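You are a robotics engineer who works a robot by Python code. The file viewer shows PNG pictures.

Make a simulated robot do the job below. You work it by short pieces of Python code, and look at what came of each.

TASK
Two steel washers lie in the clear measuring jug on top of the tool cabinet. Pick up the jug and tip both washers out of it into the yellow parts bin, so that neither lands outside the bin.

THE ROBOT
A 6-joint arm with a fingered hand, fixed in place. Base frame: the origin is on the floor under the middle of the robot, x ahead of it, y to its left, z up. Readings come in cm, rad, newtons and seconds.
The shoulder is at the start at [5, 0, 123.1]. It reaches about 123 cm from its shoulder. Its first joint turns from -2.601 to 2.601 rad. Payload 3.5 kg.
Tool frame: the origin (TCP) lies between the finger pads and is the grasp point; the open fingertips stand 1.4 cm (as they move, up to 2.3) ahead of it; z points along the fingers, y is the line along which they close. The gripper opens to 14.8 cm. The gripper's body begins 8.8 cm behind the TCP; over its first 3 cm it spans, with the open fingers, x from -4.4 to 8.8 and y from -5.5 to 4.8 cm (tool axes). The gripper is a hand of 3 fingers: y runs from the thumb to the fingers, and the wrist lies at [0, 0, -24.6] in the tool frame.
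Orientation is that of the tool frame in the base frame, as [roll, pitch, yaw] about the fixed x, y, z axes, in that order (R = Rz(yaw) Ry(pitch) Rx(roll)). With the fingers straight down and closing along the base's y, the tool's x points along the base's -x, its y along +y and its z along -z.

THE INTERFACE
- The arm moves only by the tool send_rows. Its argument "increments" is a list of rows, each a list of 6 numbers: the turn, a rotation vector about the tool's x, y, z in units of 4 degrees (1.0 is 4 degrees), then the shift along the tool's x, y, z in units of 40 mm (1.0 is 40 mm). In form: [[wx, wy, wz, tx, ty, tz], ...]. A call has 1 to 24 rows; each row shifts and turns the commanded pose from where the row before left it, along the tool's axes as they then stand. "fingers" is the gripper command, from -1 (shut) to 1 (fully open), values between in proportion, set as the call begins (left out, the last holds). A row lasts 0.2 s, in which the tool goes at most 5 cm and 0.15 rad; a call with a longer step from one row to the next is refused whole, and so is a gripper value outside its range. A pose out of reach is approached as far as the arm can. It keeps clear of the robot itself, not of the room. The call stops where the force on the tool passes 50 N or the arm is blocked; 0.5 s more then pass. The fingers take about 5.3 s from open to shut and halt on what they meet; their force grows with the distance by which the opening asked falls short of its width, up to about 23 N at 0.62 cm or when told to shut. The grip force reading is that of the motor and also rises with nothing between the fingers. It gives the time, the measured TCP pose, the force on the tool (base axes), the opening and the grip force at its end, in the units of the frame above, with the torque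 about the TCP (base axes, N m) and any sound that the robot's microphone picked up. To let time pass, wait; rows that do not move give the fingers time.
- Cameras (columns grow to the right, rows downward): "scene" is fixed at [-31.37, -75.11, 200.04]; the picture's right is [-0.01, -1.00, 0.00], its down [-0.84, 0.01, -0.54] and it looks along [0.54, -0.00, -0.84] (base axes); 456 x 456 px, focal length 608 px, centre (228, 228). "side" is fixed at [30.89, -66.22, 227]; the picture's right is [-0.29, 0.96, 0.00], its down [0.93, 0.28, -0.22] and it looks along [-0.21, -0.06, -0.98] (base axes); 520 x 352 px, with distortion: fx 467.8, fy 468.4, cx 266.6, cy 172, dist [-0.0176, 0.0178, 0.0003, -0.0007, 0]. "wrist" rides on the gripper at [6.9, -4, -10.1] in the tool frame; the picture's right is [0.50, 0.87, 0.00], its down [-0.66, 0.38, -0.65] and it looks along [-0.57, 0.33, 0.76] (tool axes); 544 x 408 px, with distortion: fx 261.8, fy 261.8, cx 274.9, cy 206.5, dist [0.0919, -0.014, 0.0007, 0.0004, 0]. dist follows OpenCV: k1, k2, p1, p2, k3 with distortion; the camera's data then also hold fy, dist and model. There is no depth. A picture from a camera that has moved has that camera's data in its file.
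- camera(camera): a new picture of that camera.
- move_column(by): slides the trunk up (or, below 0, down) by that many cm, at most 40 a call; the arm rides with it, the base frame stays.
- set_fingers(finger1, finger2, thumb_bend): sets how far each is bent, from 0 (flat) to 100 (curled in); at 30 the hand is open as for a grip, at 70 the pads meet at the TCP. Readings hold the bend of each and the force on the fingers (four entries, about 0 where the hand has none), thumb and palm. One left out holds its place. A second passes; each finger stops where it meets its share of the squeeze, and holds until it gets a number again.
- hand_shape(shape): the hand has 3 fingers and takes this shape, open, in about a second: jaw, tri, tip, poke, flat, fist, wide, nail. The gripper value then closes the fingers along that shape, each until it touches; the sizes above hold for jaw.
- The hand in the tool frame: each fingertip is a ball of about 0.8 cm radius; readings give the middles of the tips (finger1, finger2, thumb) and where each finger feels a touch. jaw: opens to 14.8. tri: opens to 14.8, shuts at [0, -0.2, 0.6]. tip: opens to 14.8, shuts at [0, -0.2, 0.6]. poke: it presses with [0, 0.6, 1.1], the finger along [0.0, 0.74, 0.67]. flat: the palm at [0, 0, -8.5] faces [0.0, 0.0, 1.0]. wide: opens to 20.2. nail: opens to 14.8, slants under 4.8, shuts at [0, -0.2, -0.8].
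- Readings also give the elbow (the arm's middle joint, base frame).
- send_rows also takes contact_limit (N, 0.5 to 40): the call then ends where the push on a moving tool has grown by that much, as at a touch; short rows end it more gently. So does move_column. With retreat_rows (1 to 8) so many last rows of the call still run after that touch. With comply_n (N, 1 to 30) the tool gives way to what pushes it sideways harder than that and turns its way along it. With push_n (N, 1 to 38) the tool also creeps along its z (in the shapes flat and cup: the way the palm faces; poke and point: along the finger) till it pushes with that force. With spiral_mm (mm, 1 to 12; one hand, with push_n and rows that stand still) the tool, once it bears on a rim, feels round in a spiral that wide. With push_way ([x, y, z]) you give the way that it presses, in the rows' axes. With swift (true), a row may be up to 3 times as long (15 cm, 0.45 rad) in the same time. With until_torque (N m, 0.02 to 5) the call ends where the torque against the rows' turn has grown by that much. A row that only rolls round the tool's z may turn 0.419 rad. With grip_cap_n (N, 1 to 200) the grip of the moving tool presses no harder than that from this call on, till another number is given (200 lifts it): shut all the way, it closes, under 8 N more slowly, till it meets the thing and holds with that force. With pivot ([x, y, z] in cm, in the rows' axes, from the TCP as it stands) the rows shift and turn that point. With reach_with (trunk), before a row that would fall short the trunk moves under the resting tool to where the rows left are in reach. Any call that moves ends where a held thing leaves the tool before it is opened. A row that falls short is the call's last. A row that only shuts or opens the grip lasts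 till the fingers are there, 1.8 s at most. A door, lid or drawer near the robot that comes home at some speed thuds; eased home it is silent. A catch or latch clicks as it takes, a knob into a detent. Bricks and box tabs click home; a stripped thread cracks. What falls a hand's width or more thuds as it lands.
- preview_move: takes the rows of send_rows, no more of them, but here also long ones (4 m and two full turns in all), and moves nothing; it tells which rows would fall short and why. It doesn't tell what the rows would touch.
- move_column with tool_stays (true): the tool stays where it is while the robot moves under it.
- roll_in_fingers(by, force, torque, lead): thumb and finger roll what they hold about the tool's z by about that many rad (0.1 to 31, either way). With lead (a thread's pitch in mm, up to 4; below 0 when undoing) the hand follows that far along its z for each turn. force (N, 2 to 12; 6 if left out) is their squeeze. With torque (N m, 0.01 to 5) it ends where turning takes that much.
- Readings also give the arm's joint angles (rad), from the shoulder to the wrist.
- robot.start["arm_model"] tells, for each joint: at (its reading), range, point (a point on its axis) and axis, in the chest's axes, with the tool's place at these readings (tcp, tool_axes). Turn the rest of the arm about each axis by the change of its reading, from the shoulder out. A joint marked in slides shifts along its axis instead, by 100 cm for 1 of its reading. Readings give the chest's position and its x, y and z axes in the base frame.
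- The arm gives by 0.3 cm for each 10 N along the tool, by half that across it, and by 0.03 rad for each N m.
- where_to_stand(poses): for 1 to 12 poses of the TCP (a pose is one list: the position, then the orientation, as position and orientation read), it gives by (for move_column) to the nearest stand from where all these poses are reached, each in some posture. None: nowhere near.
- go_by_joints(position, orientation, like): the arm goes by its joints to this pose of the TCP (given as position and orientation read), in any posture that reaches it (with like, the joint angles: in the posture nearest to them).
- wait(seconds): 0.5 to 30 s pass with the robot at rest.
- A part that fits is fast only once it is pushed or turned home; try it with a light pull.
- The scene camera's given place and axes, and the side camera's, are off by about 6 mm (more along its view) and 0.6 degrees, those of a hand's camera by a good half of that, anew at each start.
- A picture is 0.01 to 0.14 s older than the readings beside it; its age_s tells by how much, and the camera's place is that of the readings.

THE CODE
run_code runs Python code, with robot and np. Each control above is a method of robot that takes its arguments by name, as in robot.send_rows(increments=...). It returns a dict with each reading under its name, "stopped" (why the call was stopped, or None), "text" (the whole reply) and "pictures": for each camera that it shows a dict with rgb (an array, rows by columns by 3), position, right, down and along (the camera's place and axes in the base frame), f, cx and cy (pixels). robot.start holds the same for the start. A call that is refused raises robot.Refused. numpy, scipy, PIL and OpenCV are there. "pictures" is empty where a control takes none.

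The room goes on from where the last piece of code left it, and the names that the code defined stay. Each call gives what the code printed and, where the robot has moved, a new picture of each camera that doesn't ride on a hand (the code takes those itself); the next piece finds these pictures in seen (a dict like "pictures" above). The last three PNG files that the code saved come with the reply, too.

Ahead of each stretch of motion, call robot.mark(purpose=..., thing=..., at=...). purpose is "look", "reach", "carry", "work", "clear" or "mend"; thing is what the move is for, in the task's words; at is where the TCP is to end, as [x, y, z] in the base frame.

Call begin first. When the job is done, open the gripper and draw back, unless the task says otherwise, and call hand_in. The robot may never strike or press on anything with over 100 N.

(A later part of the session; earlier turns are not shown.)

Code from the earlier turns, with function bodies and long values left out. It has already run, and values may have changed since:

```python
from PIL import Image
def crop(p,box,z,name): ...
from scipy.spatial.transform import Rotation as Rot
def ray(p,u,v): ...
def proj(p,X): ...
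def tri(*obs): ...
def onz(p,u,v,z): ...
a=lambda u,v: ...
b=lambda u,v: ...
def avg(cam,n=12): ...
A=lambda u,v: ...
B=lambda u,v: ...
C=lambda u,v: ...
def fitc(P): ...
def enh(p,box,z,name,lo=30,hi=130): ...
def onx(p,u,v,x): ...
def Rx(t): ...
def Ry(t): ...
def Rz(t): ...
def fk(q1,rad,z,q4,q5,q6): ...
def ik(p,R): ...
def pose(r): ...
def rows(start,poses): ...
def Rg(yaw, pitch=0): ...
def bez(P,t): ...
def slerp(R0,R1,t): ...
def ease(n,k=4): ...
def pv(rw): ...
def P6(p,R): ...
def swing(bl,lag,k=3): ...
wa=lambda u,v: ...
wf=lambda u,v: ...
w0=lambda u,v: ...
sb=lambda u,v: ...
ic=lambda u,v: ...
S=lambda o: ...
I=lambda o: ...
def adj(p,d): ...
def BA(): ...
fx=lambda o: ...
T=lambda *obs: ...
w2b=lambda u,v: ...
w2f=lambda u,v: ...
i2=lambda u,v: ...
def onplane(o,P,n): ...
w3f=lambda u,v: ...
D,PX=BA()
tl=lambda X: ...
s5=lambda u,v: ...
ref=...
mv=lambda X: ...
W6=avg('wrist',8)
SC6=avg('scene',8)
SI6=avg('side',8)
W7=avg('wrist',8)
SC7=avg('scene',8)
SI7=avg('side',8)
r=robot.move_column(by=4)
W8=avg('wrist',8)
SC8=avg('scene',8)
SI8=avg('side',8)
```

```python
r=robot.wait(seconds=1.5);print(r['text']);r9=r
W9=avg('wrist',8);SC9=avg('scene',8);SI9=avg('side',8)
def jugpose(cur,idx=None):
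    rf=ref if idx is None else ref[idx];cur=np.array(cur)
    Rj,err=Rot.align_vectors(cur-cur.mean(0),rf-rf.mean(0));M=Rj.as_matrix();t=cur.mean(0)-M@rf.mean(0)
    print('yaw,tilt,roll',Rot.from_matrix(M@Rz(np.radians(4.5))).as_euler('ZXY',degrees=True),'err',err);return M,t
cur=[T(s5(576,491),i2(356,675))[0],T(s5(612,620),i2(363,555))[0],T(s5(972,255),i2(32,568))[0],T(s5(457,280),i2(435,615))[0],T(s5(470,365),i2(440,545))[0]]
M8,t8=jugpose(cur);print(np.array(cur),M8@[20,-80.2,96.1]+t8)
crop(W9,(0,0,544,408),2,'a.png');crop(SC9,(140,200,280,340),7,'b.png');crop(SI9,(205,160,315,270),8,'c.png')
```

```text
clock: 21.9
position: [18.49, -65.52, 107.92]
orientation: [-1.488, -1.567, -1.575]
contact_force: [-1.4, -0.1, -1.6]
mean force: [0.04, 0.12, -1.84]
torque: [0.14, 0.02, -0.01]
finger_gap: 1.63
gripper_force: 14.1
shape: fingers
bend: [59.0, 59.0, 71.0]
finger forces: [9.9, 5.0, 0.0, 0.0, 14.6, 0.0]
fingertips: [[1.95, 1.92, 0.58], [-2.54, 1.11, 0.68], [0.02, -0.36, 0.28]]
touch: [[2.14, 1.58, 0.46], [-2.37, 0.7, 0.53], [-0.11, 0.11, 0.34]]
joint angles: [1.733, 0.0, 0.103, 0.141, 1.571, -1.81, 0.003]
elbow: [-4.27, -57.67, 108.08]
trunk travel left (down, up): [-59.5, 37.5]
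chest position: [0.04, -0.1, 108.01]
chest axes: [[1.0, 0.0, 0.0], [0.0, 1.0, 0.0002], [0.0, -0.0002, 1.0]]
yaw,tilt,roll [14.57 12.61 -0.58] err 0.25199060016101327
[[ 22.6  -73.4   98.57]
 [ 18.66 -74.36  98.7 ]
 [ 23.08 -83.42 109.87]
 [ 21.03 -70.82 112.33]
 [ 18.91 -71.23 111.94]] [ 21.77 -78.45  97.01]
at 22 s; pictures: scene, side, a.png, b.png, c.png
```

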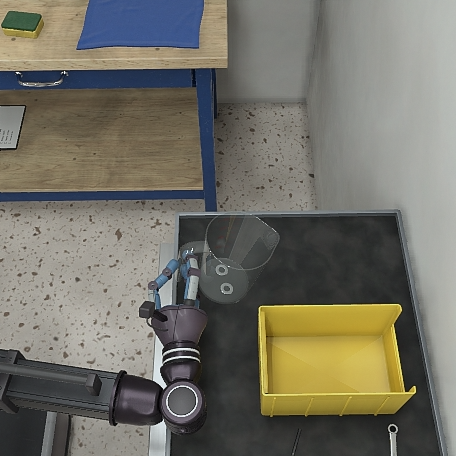

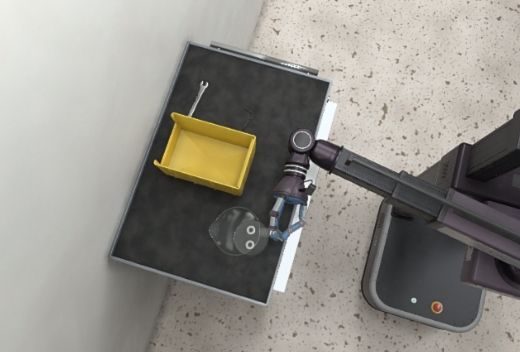

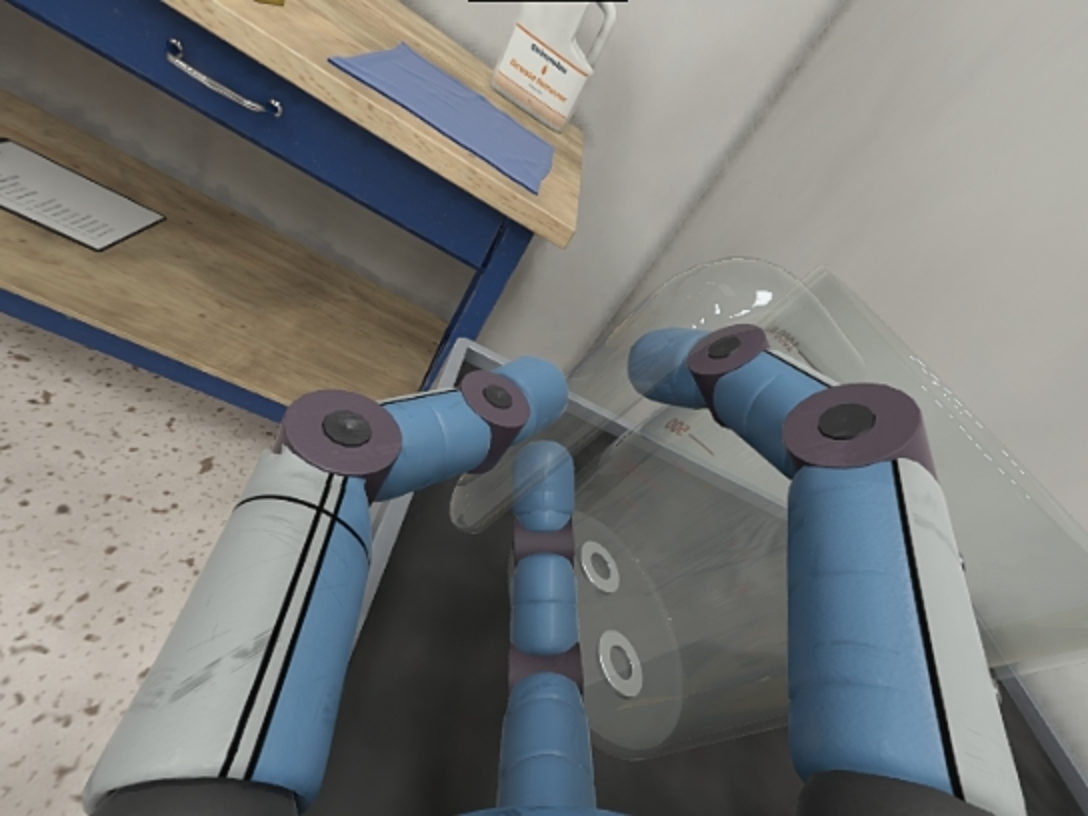

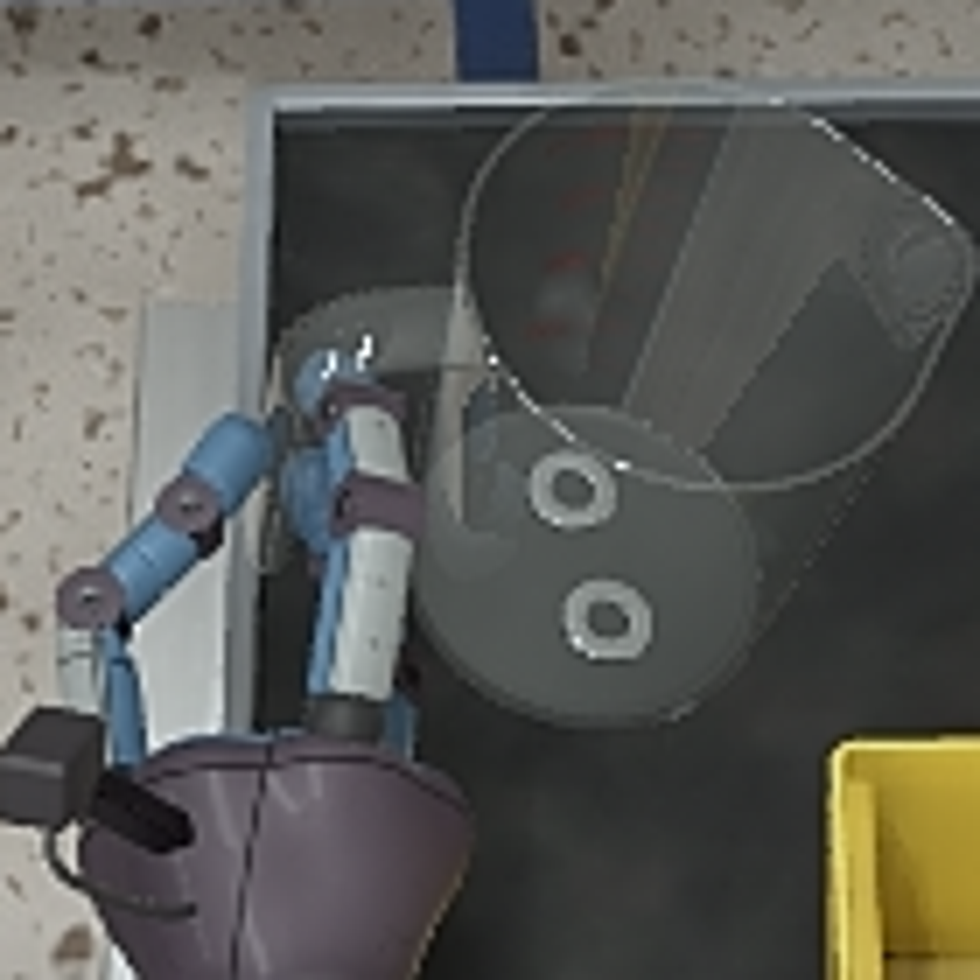

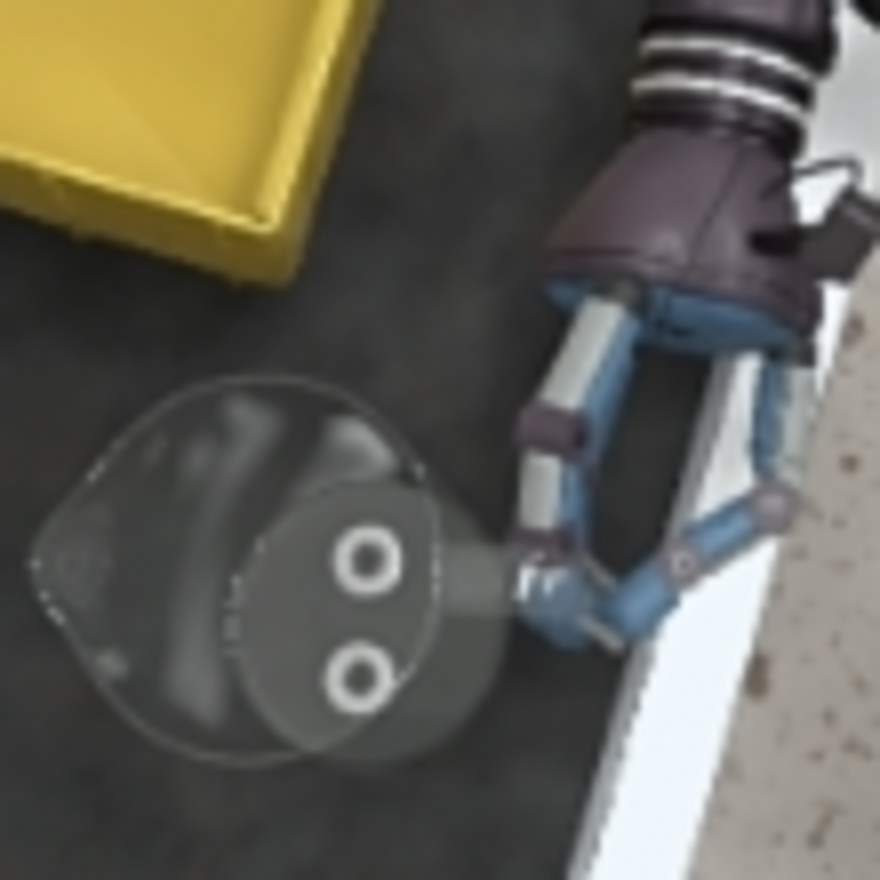

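```python
p9,Rr9=pose(r9);rad=np.radians
RJ0=Rg(4.3);O0=np.array([19.1,-65.8,104.0])      # jug frame at the start: x up, y to the spout
OJ=Rr9.T@(M8@O0+t8-p9);print('pinch in tool',OJ,'rel',Rot.from_matrix(Rr9.T@M8@RJ0).as_euler('XZY',degrees=True))
LIP=RJ0.T@(ref[2]-O0);print('lip',LIP,'centre',RJ0.T@(np.array([19.75,-75.3,96.1])-O0))
pts=[]
for h in np.linspace(-8,6.2,15):
    for an in np.linspace(-np.pi,np.pi,73):
        rr=5+(h+8)/14.2+1.3*max(0,(h-3)/3.2)*max(0,1-abs(an)/0.6)
        pts.append([h,9.5+rr*np.cos(an),rr*np.sin(an)])
pts=np.array(pts)
boxes=[([-4.4,-102.8,96],[-3.9,-79.6,108.6]),([10.2,-102.8,96],[10.7,-79.6,108.6]),([-4.4,-81.3,96],[10.7,-79.6,108.6]),([-4.4,-103,96],[10.7,-102.2,103.4])]
def clear(X):return min(np.linalg.norm(np.maximum(0,np.maximum(np.array(l)-X,X-np.array(h))),axis=1).min() for l,h in boxes)
YAWG=10.
sag=lambda th:1.69*(8.7*np.cos(rad(th))-2*np.sin(rad(th)))
def toolR(th,yaw,rho):
    RJ=Rg(yaw,-rho)@Rz(rad(th));return RJ,RJ@Rz(-rad(sag(th)))@Rx(-rad(YAWG))
def pourpose(th,lx,ly,yaw,rho,H):
    RJ,RT=toolR(th,yaw,rho);off=RT@OJ+RJ@LIP
    p=np.array([lx-off[0],ly-off[1],H+24.6*RT[2,2]]);return p,RT,p+off,clear(p+RT@OJ+pts@RJ.T)
H=128.3
ly=lambda th:np.interp(th,[60,80,90,100,110,130],[-97,-95,-93.5,-91.5,-90.3,-89.3]);rho=lambda th:np.interp(th,[90,108],[5,0])
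for th in (60,70,75,80,85,90,95,100,105,110,120,130):
    p,R,l,c=pourpose(th,3.15,ly(th),0,rho(th),H);print(th,p,l,round(c,2),ik(p,R))
```

```text
pinch in tool [-0.05  0.96  0.24] rel [ 9.85 12.4   0.48]
lip [ 5.83 16.67 -0.02] centre [-7.9   9.52 -0.06]
60 [  2.02 -83.1  126.9 ] [  3.15 -97.   114.6 ] 2.65 [  1.9   85.22 128.3    1.51  -1.8    0.96]
70 [  1.82 -84.5  126.46] [  3.15 -96.   111.93] 1.13 [  1.89  87.4  128.3    1.49  -1.83   1.17]
75 [  1.74 -85.34 126.31] [  3.15 -95.5  110.83] 0.77 [  1.89  88.65 128.3    1.49  -1.84   1.28]
80 [  1.67 -86.25 126.21] [  3.15 -95.   109.9 ] 1.01 [  1.89  89.98 128.3    1.48  -1.86   1.38]
85 [  1.61 -86.99 126.16] [  3.15 -94.25 109.15] 1.48 [  1.88  91.14 128.3    1.48  -1.87   1.49]
90 [  1.56 -87.77 126.16] [  3.15 -93.5  108.59] 2.03 [  1.88  92.36 128.3    1.48  -1.89   1.6 ]
95 [  1.96 -88.36 125.62] [  3.15 -92.5  107.59] 1.96 [  1.87  93.22 128.3    1.46  -1.9    1.7 ]
100 [  2.38 -88.97 125.13] [  3.15 -91.5  106.79] 1.96 [  1.86  94.09 128.3    1.43  -1.91   1.8 ]
105 [  2.83 -90.   124.69] [  3.15 -90.9  106.2 ] 2.05 [  1.85  95.34 128.3    1.41  -1.91   1.91]
110 [  3.1  -91.03 124.54] [  3.15 -90.3  106.04] 2.21 [  1.84  96.65 128.3    1.41  -1.92   2.01]
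120 [  3.1  -93.76 125.04] [  3.15 -89.8  106.97] 2.55 [  1.84  99.99 128.3    1.43  -1.95   2.23]
130 [  3.1  -96.35 125.67] [  3.15 -89.3  108.59] 3.34 [  1.83 103.08 128.3    1.45  -1.96   2.44]
at 22 s; pictures: none, as the robot has not moved
```

```python
robot.mark(purpose='carry',thing='measuring jug',at=[18.5,-65.5,128.6])
r=robot.move_column(by=20.6);print(r['text']);r10=r
p10,R10=pose(r10);H=(p10-24.6*R10[:,2])[2];print(H)
W10=avg('wrist',6);SC10=avg('scene',6);SI10=avg('side',6)
crop(W10,(0,0,544,408),2,'a.png')
ly=lambda th:np.interp(th,[60,70,80,90,100,110,130],[-98,-97.3,-96,-93.8,-91.6,-90.3,-88.3]);PY=-5.
for th in (60,70,75,80,85,90,95,100,105,110,120,130):
    p,R,l,c=pourpose(th,3.15,ly(th),PY,rho(th),H);print(th,p,l,round(c,2),ik(p,R))
pE,RE,_,_=pourpose(65,2.8,ly(65),PY,5,H)
Wa=p10-24.6*R10[:,2];Wb=pE-24.6*RE[:,2]
sm=lambda t:(lambda u:u*u*(3-2*u))(np.clip(t,0,1))
path=[]
for k in range(1,25):
    u=sm(k/21);v=sm((k-7)/17);th=13.5+(65-13.5)*v
    RJ,RT=toolR(th,14.5+(PY-14.5)*u,5*v);p=Wa+(Wb-Wa)*u+24.6*RT[:,2];path.append((p,RT))
    print(k,round(th),p,round(clear(p+RT@OJ+pts@RJ.T),1))
rw=rows((p10,R10),path);print(np.array(rw[0]),np.linalg.norm(np.array(rw)[:,:3],axis=1).max()*4);pv(rw)
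```

```text
clock: 24.8
position: [18.4, -65.49, 128.62]
orientation: [-0.5, -1.569, -2.562]
contact_force: [0.3, 0.3, -2.1]
torque: [0.16, 0.04, -0.01]
finger_gap: 1.63
gripper_force: 15.2
shape: fingers
bend: [59.0, 59.0, 71.0]
finger forces: [9.9, 5.0, 0.0, 0.0, 14.5, 0.1]
fingertips: [[1.95, 1.92, 0.58], [-2.54, 1.11, 0.68], [0.02, -0.36, 0.28]]
touch: [[2.22, 1.53, 0.33], [-2.41, 0.72, 0.54], [-0.15, 0.12, 0.29]]
joint angles: [1.733, 0.0, 0.101, 0.141, 1.573, -1.812, 0.0]
elbow: [-4.47, -57.61, 128.65]
trunk travel left (down, up): [-80.1, 16.9]
chest position: [-0.01, 0.06, 128.52]
chest axes: [[1.0, 0.0, 0.0001], [0.0, 1.0, 0.0002], [-0.0001, -0.0002, 1.0]]
128.58121996411768
60 [  3.23 -84.06 127.18] [  3.15 -98.   114.88] 3.43 [  1.89  83.63 128.58   1.51  -1.7    0.96]
70 [  2.83 -85.73 126.74] [  3.15 -97.3  112.21] 2.31 [  1.88  86.16 128.58   1.5   -1.73   1.18]
75 [  2.63 -86.4  126.59] [  3.15 -96.65 111.11] 1.72 [  1.88  87.3  128.58   1.49  -1.75   1.29]
80 [  2.44 -87.16 126.49] [  3.15 -96.   110.18] 1.47 [  1.88  88.53 128.58   1.48  -1.76   1.39]
85 [  2.25 -87.53 126.44] [  3.15 -94.9  109.43] 1.76 [  1.88  89.4  128.58   1.48  -1.78   1.5 ]
90 [  2.06 -87.96 126.44] [  3.15 -93.8  108.87] 2.34 [  1.88  90.32 128.58   1.48  -1.8    1.61]
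95 [  2.32 -88.47 125.9 ] [  3.15 -92.7  107.87] 2.29 [  1.87  91.17 128.58   1.46  -1.81   1.71]
100 [  2.61 -89.01 125.42] [  3.15 -91.6  107.07] 2.25 [  1.87  92.03 128.58   1.44  -1.82   1.82]
105 [  2.91 -90.02 124.98] [  3.15 -90.95 106.48] 2.34 [  1.86  93.32 128.58   1.42  -1.83   1.92]
110 [  3.03 -91.02 124.82] [  3.15 -90.3  106.32] 2.3 [  1.85  94.64 128.58   1.41  -1.84   2.03]
120 [  2.75 -93.24 125.32] [  3.15 -89.3  107.26] 2.61 [  1.85  97.58 128.58   1.43  -1.87   2.24]
130 [  2.48 -95.32 125.95] [  3.15 -88.3  108.87] 3.44 [  1.84 100.25 128.58   1.46  -1.89   2.45]
1 14 [ 18.3  -65.66 128.58] 11.5
2 14 [ 18.03 -66.07 128.58] 11.2
3 14 [ 17.58 -66.71 128.58] 10.8
4 14 [ 16.99 -67.57 128.58] 10.4
5 14 [ 16.27 -68.61 128.58] 10.0
6 14 [ 15.43 -69.8  128.58] 9.7
7 14 [ 14.49 -71.12 128.58] 9.4
8 14 [ 13.47 -72.54 128.56] 9.0
9 15 [ 12.38 -74.02 128.5 ] 8.4
10 18 [ 11.26 -75.54 128.4 ] 7.7
11 21 [ 10.1  -77.05 128.27] 6.9
12 24 [  8.95 -78.52 128.12] 6.0
13 28 [  7.83 -79.92 127.95] 5.2
14 33 [  6.75 -81.2  127.77] 4.6
15 37 [  5.75 -82.35 127.59] 4.1
16 42 [  4.84 -83.33 127.42] 3.9
17 46 [  4.07 -84.13 127.28] 3.8
18 50 [  3.44 -84.73 127.16] 3.8
19 54 [  2.97 -85.11 127.07] 3.8
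20 58 [  2.7  -85.26 127.  ] 3.8
21 61 [  2.62 -85.18 126.97] 3.7
22 63 [  2.66 -85.   126.95] 3.4
23 64 [  2.68 -84.88 126.94] 3.0
24 65 [  2.68 -84.84 126.94] 2.8
[-0.05 -0.02 -0.01 -0.01  0.04 -0.03] 5.558652221731861
every row is in reach
fingertips at the last pose, as now bent (base frame): [[2.8, -87.6, 126.0], [3.4, -83.3, 124.6], [3.1, -84.8, 127.2]]
at 25 s; pictures: scene, side, a.png
```

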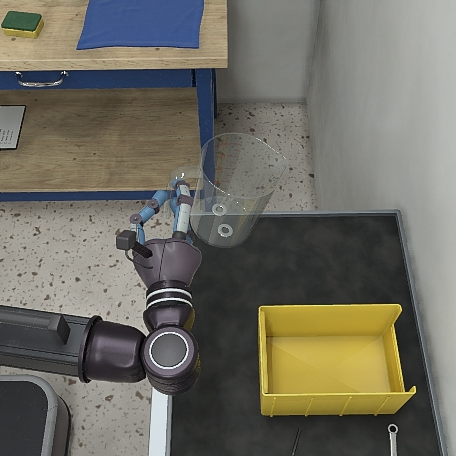

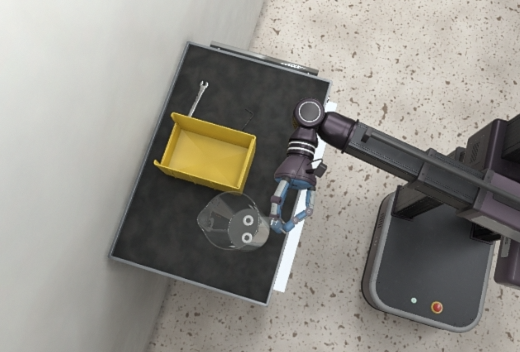

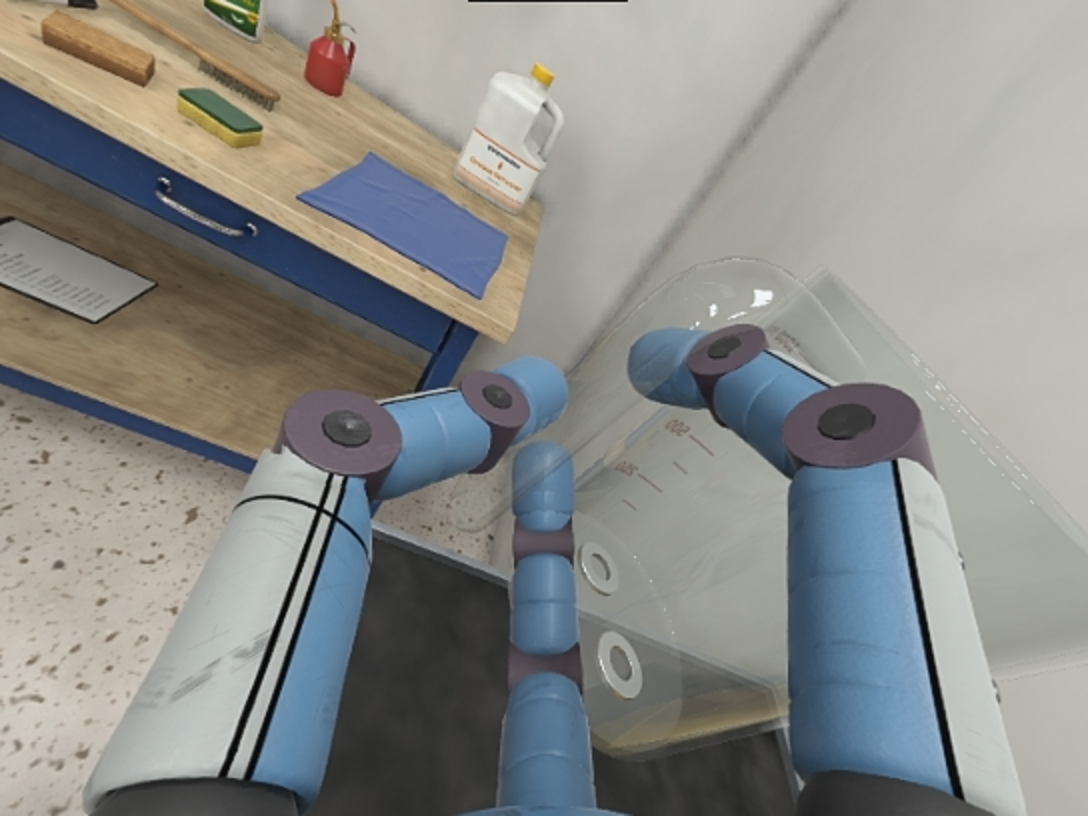

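```python
robot.mark(purpose='carry',thing='measuring jug',at=[float(x) for x in path[-1][0]])
r=robot.send_rows(increments=rw);print(r['text']);r11=r;cmd=path[-1]
W11=avg('wrist',6);SC11=avg('scene',6);SI11=avg('side',6)
crop(W11,(0,0,544,408),2,'a.png');crop(SC11,(230,240,430,440),5,'b.png');crop(SI11,(135,70,295,210),6,'c.png')
```

```text
clock: 30.1
position: [2.66, -84.84, 126.84]
orientation: [-1.643, -0.487, -1.707]
contact_force: [-0.1, 0.6, -1.5]
torque: [0.03, 0.0, 0.01]
finger_gap: 1.58
gripper_force: 11.8
shape: fingers
bend: [59.0, 59.0, 72.0]
finger forces: [6.7, 5.4, 0.0, 0.1, 10.5, 0.0]
fingertips: [[2.39, 1.69, 0.59], [-2.24, 1.86, 0.6], [-0.04, -0.19, 0.17]]
touch: [[2.46, 1.17, 0.37], [-2.23, 1.41, 0.38], [0.01, 0.28, 0.27]]
joint angles: [1.888, 0.0, 0.187, 0.223, 1.504, -1.716, 1.073]
elbow: [-18.23, -71.29, 128.6]
joints allow a turn about the tool's z of: [1.92, -4.014]
trunk travel left (down, up): [-80.1, 16.9]
chest position: [-0.01, 0.04, 128.51]
chest axes: [[1.0, 0.0, 0.0001], [0.0, 1.0, 0.0003], [-0.0001, -0.0003, 1.0]]
at 30 s; pictures: scene, side, a.png, b.png, c.png
```

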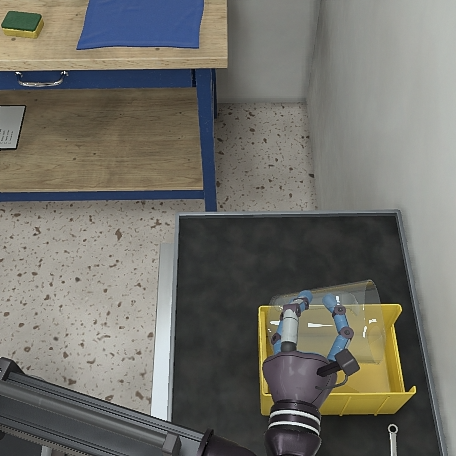

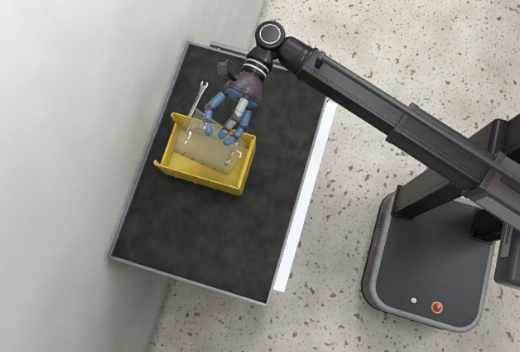

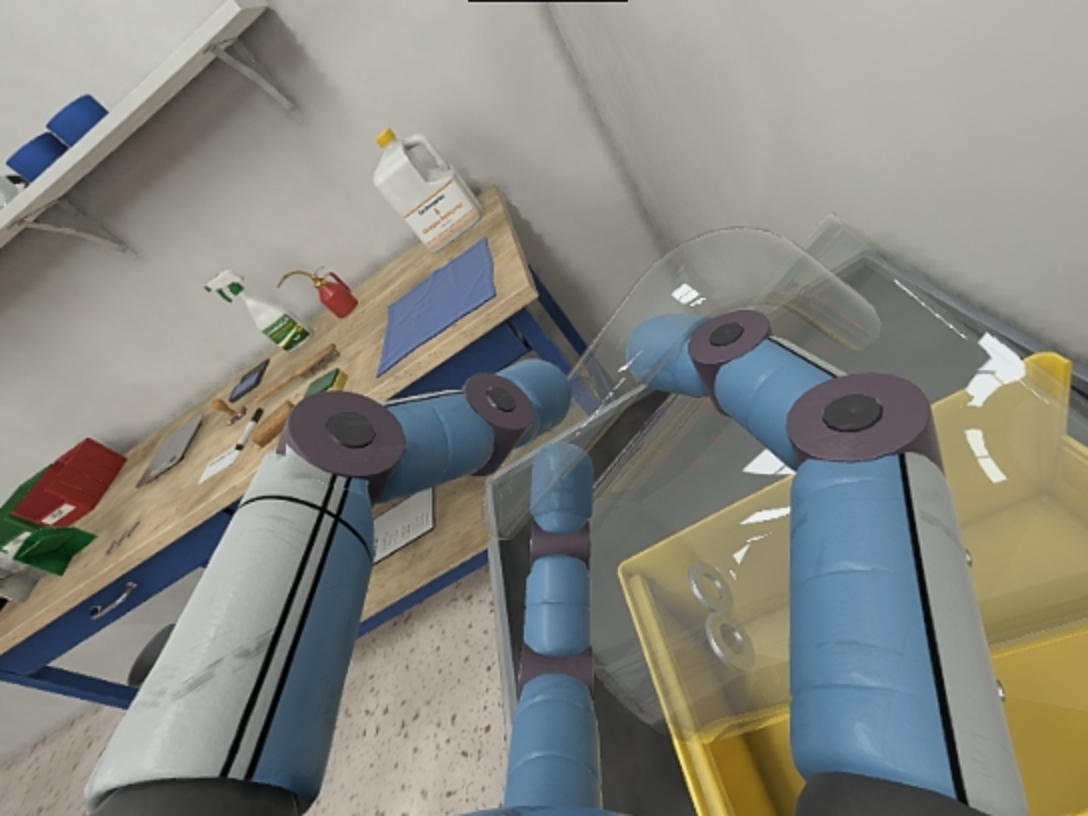

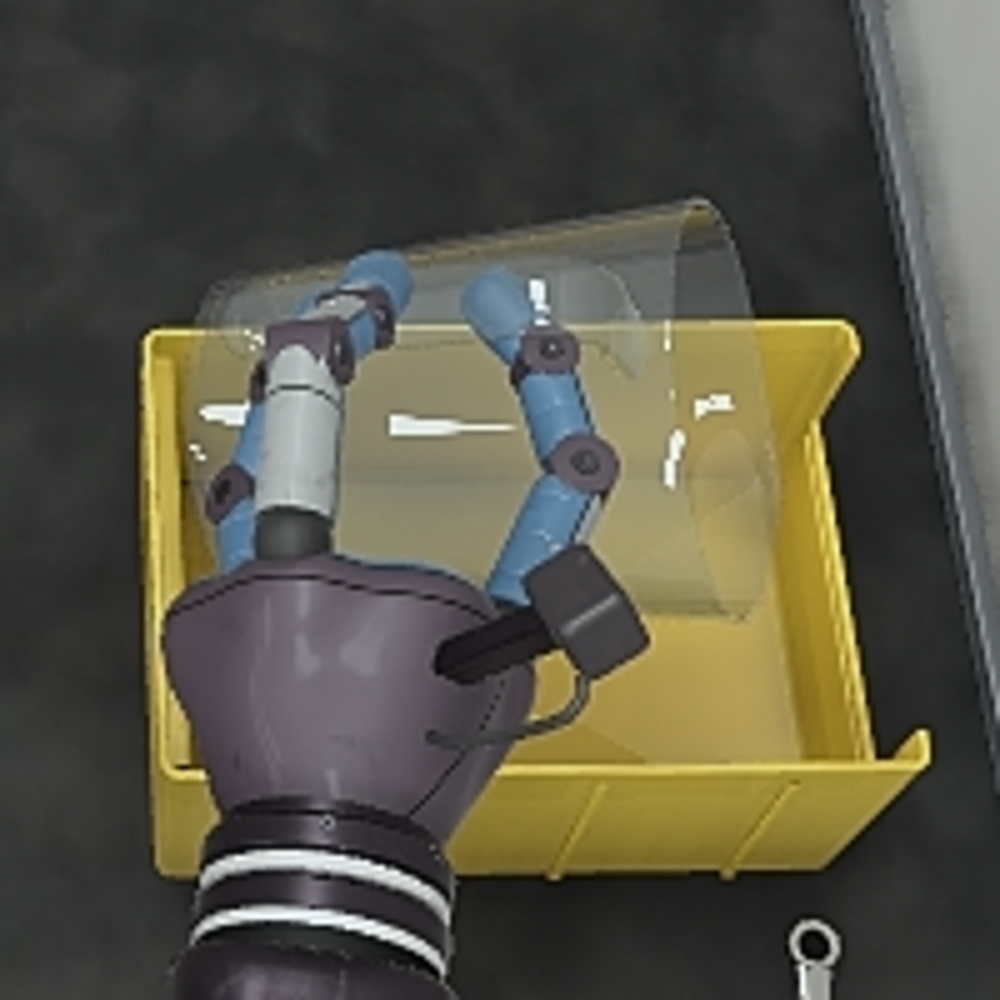

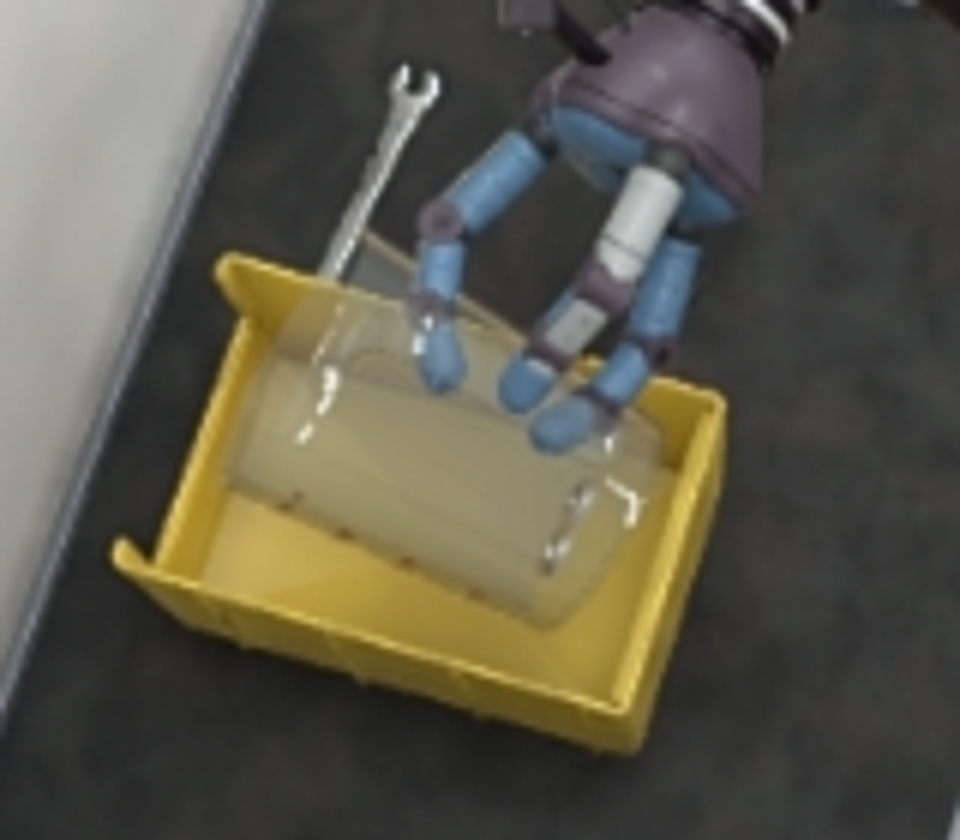

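```python
from PIL import ImageDraw
an=np.linspace(-np.pi,np.pi,181)
rimr=5.92+1.28*np.maximum(0,1-np.abs(an)/0.65)**1.6
RIM=np.c_[np.full_like(an,6.15),9.5+rimr*np.cos(an),rimr*np.sin(an)]
BOT=np.c_[np.full_like(an,-7.8),9.5+4.95*np.cos(an),4.95*np.sin(an)]
hc=np.array([[-4.6,.3],[-2,.05],[0,0],[2.6,-.05],[3.7,0],[4.5,.3],[5.1,.9],[5.35,1.8],[5.35,3.6]])
HAN=np.r_[np.c_[hc,np.full(len(hc),1.1)],np.c_[hc[::-1],np.full(len(hc),-1.1)]]
def overlay(p,k,box,z,name,O,RJ):
    im=Image.fromarray(p['rgb']).crop(box);im=im.resize((im.width*z,im.height*z),Image.BICUBIC);d=ImageDraw.Draw(im)
    for c in (RIM[::3],BOT[::3],HAN):
        for u,v in (proj(adj(p,D[k]),O+c@RJ.T)-box[:2])*z:d.ellipse([u-1.5,v-1.5,u+1.5,v+1.5],fill=(255,0,0))
    im.save(name)
p11,R11=pose(r11);RJ=R11@Rx(rad(10))@Rz(rad(sag(65)));O=p11+R11@OJ
overlay(W11,'w',(0,0,544,408),2,'a.png',O,RJ);overlay(SC11,'sc',(230,240,430,440),5,'b.png',O,RJ);overlay(SI11,'si',(135,70,295,210),6,'c.png',O,RJ)
print(T(('w',W11,710/2,587/2),I(B(556,553))),T(('w',W11,729/2,640/2),I(B(577,505))),O+RJ@[-7.4,12.9,0])
```

```text
(array([  5.26, -84.26, 111.44]), [0.08, 0.08]) (array([  2.96, -84.04, 111.32]), [0.05, 0.05]) [  4.22 -84.11 111.2 ]
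at 30 s; pictures: a.png, b.png, c.png
```

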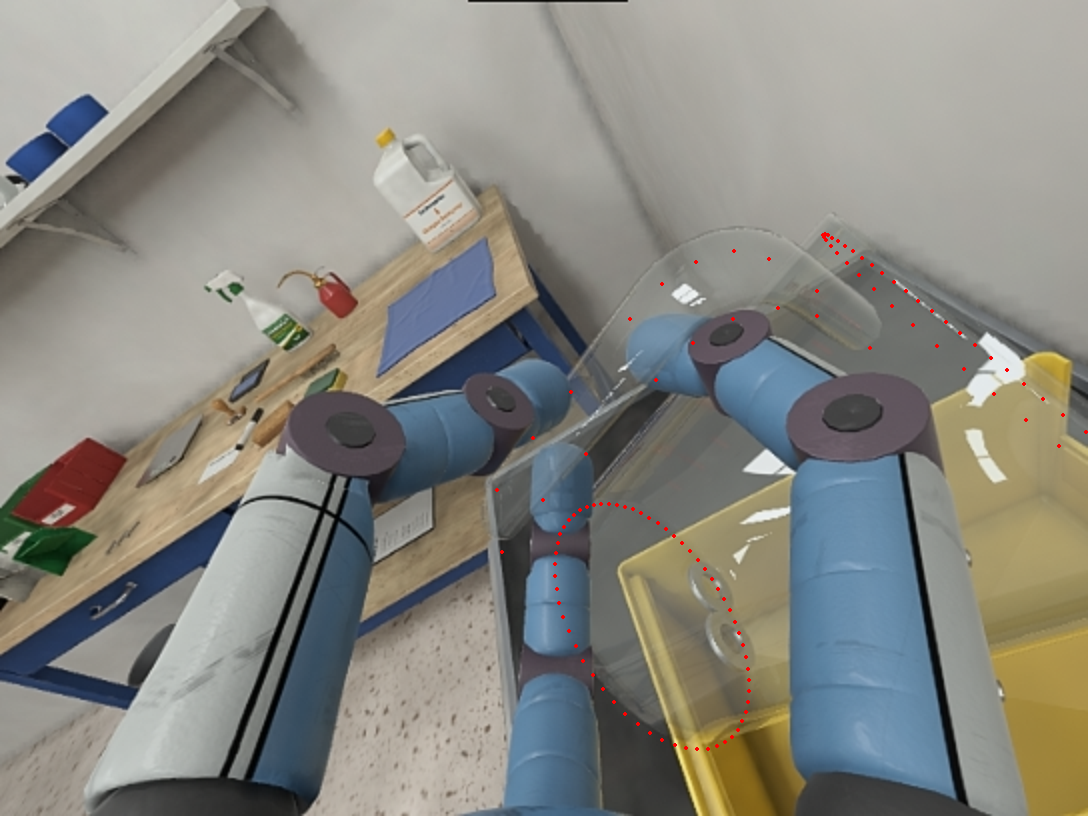

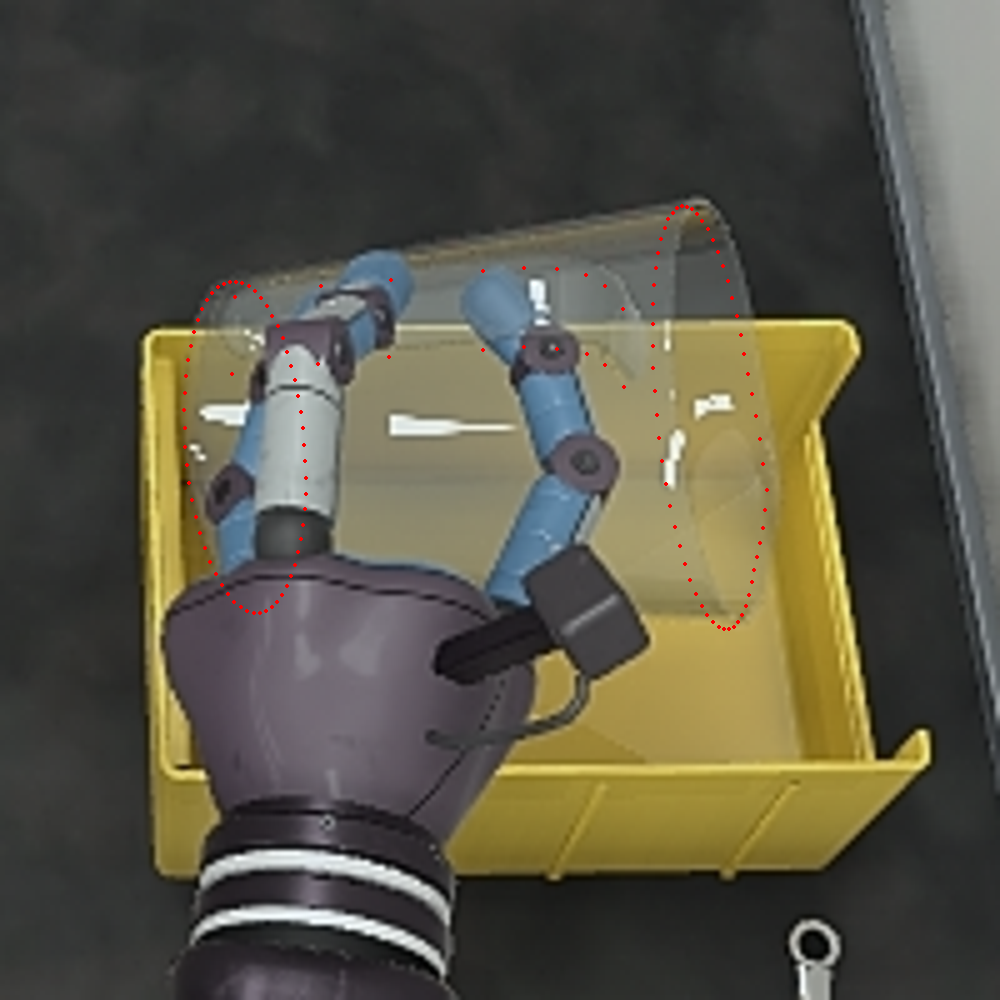

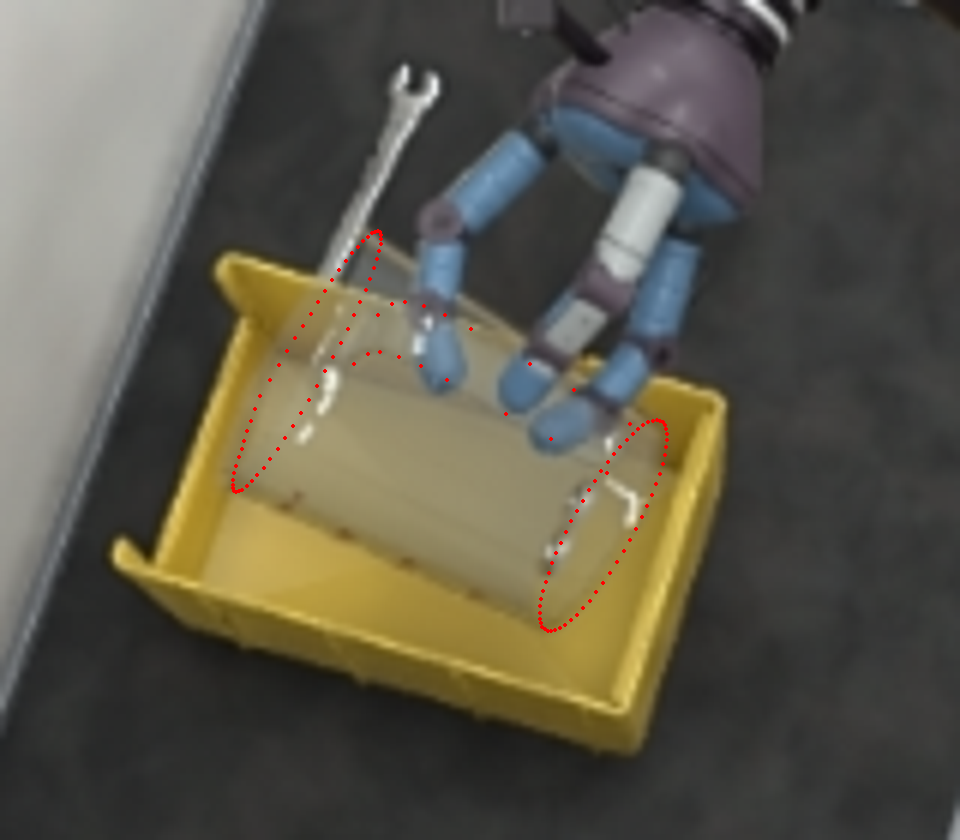

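```python
v=np.r_[1.2,2.4,[3.2]*7,3,2.6,2.2,2,1.8,1.7,1.6,1.6,1.5,1.5,1.4,1.3,1.2,1,.6];ths=65+np.cumsum(v)/v.sum()*(114-65)
from scipy.interpolate import PchipInterpolator as PC
lyf=PC([65,70,80,90,100,110,120,130],[-97.65,-97.3,-96,-93.6,-91.2,-89.8,-88.8,-87.2]);rho=lambda th:5*(1-sm((th-86)/24))
path=[]
for th in ths:
    p,R,l,c=pourpose(th,2.8+.35*sm((th-65)/35),float(lyf(th)),PY,rho(th),H);path.append((p,R));print(round(th),l,round(c,1),end=' | ')
rw=rows(cmd,path);pv(rw)
robot.mark(purpose='work',thing='tip the washers into the yellow parts bin',at=[float(x) for x in path[-1][0]])
r=robot.send_rows(increments=rw);print(r['text']);r12=r;cmd=path[-1]
W12=avg('wrist',4);SC12=avg('scene',4);SI12=avg('side',4)
p12,R12=pose(r12);RJ=R12@Rx(rad(10))@Rz(rad(sag(114)));O=p12+R12@(OJ+[.5,0,0])
crop(W12,(0,0,544,408),2,'a.png');overlay(SC12,'sc',(230,240,430,440),5,'b.png',O,RJ);overlay(SI12,'si',(135,70,295,210),6,'c.png',O,RJ)
```

```text
66 [  2.8  -97.59 113.16] 2.7 | 68 [  2.81 -97.43 112.58] 2.5 | 72 [  2.83 -97.15 111.85] 2.1 | 75 [  2.86 -96.8  111.19] 1.8 | 78 [  2.9  -96.37 110.59] 1.6 | 81 [  2.95 -95.86 110.06] 1.5 | 84 [  2.99 -95.18 109.59] 1.6 | 87 [  3.04 -94.39 109.19] 2.0 | 90 [  3.08 -93.6  108.71] 2.2 | 93 [  3.11 -92.88 108.19] 2.2 | 95 [  3.13 -92.23 107.72] 2.1 | 97 [  3.14 -91.72 107.34] 2.1 | 99 [  3.15 -91.31 107.02] 2.0 | 101 [  3.15 -91.01 106.76] 2.0 | 103 [  3.15 -90.75 106.56] 2.0 | 104 [  3.15 -90.52 106.41] 2.1 | 106 [  3.15 -90.31 106.31] 2.1 | 107 [  3.15 -90.13 106.26] 2.2 | 109 [  3.15 -89.95 106.27] 2.3 | 110 [  3.15 -89.79 106.32] 2.3 | 111 [  3.15 -89.66 106.4 ] 2.3 | 112 [  3.15 -89.54 106.48] 2.3 | 113 [  3.15 -89.45 106.56] 2.4 | 114 [  3.15 -89.4  106.61] 2.4 | every row is in reach
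fingertips at the last pose, as now bent (base frame): [[3.1, -92.6, 122.2], [3.5, -88.6, 124.4], [3.2, -91.6, 125.0]]
clock: 36.0
position: [2.97, -91.49, 124.96]
orientation: [-1.745, 0.577, -1.661]
contact_force: [-0.4, -0.6, -1.4]
torque: [-0.06, -0.02, 0.03]
finger_gap: 1.51
gripper_force: 17.9
shape: fingers
bend: [60.0, 59.0, 70.0]
finger forces: [8.0, 10.8, 0.0, 0.0, 17.1, 0.1]
fingertips: [[2.29, 1.42, 0.59], [-2.34, 1.61, 0.57], [-0.01, -0.47, 0.37]]
touch: [[2.37, 0.92, 0.43], [-2.31, 1.09, 0.54], [-0.08, 0.01, 0.37]]
joint angles: [1.85, 0.0, 0.239, 0.274, 1.419, -1.852, 2.112]
elbow: [-18.56, -81.93, 128.87]
joints allow a turn about the tool's z of: [0.873, -5.061]
trunk travel left (down, up): [-80.1, 16.9]
chest position: [-0.01, 0.05, 128.51]
chest axes: [[1.0, 0.0, 0.0001], [0.0, 1.0, 0.0003], [-0.0001, -0.0003, 1.0]]
heard: thud, thud
at 36 s; pictures: scene, side, a.png, b.png, c.png
```

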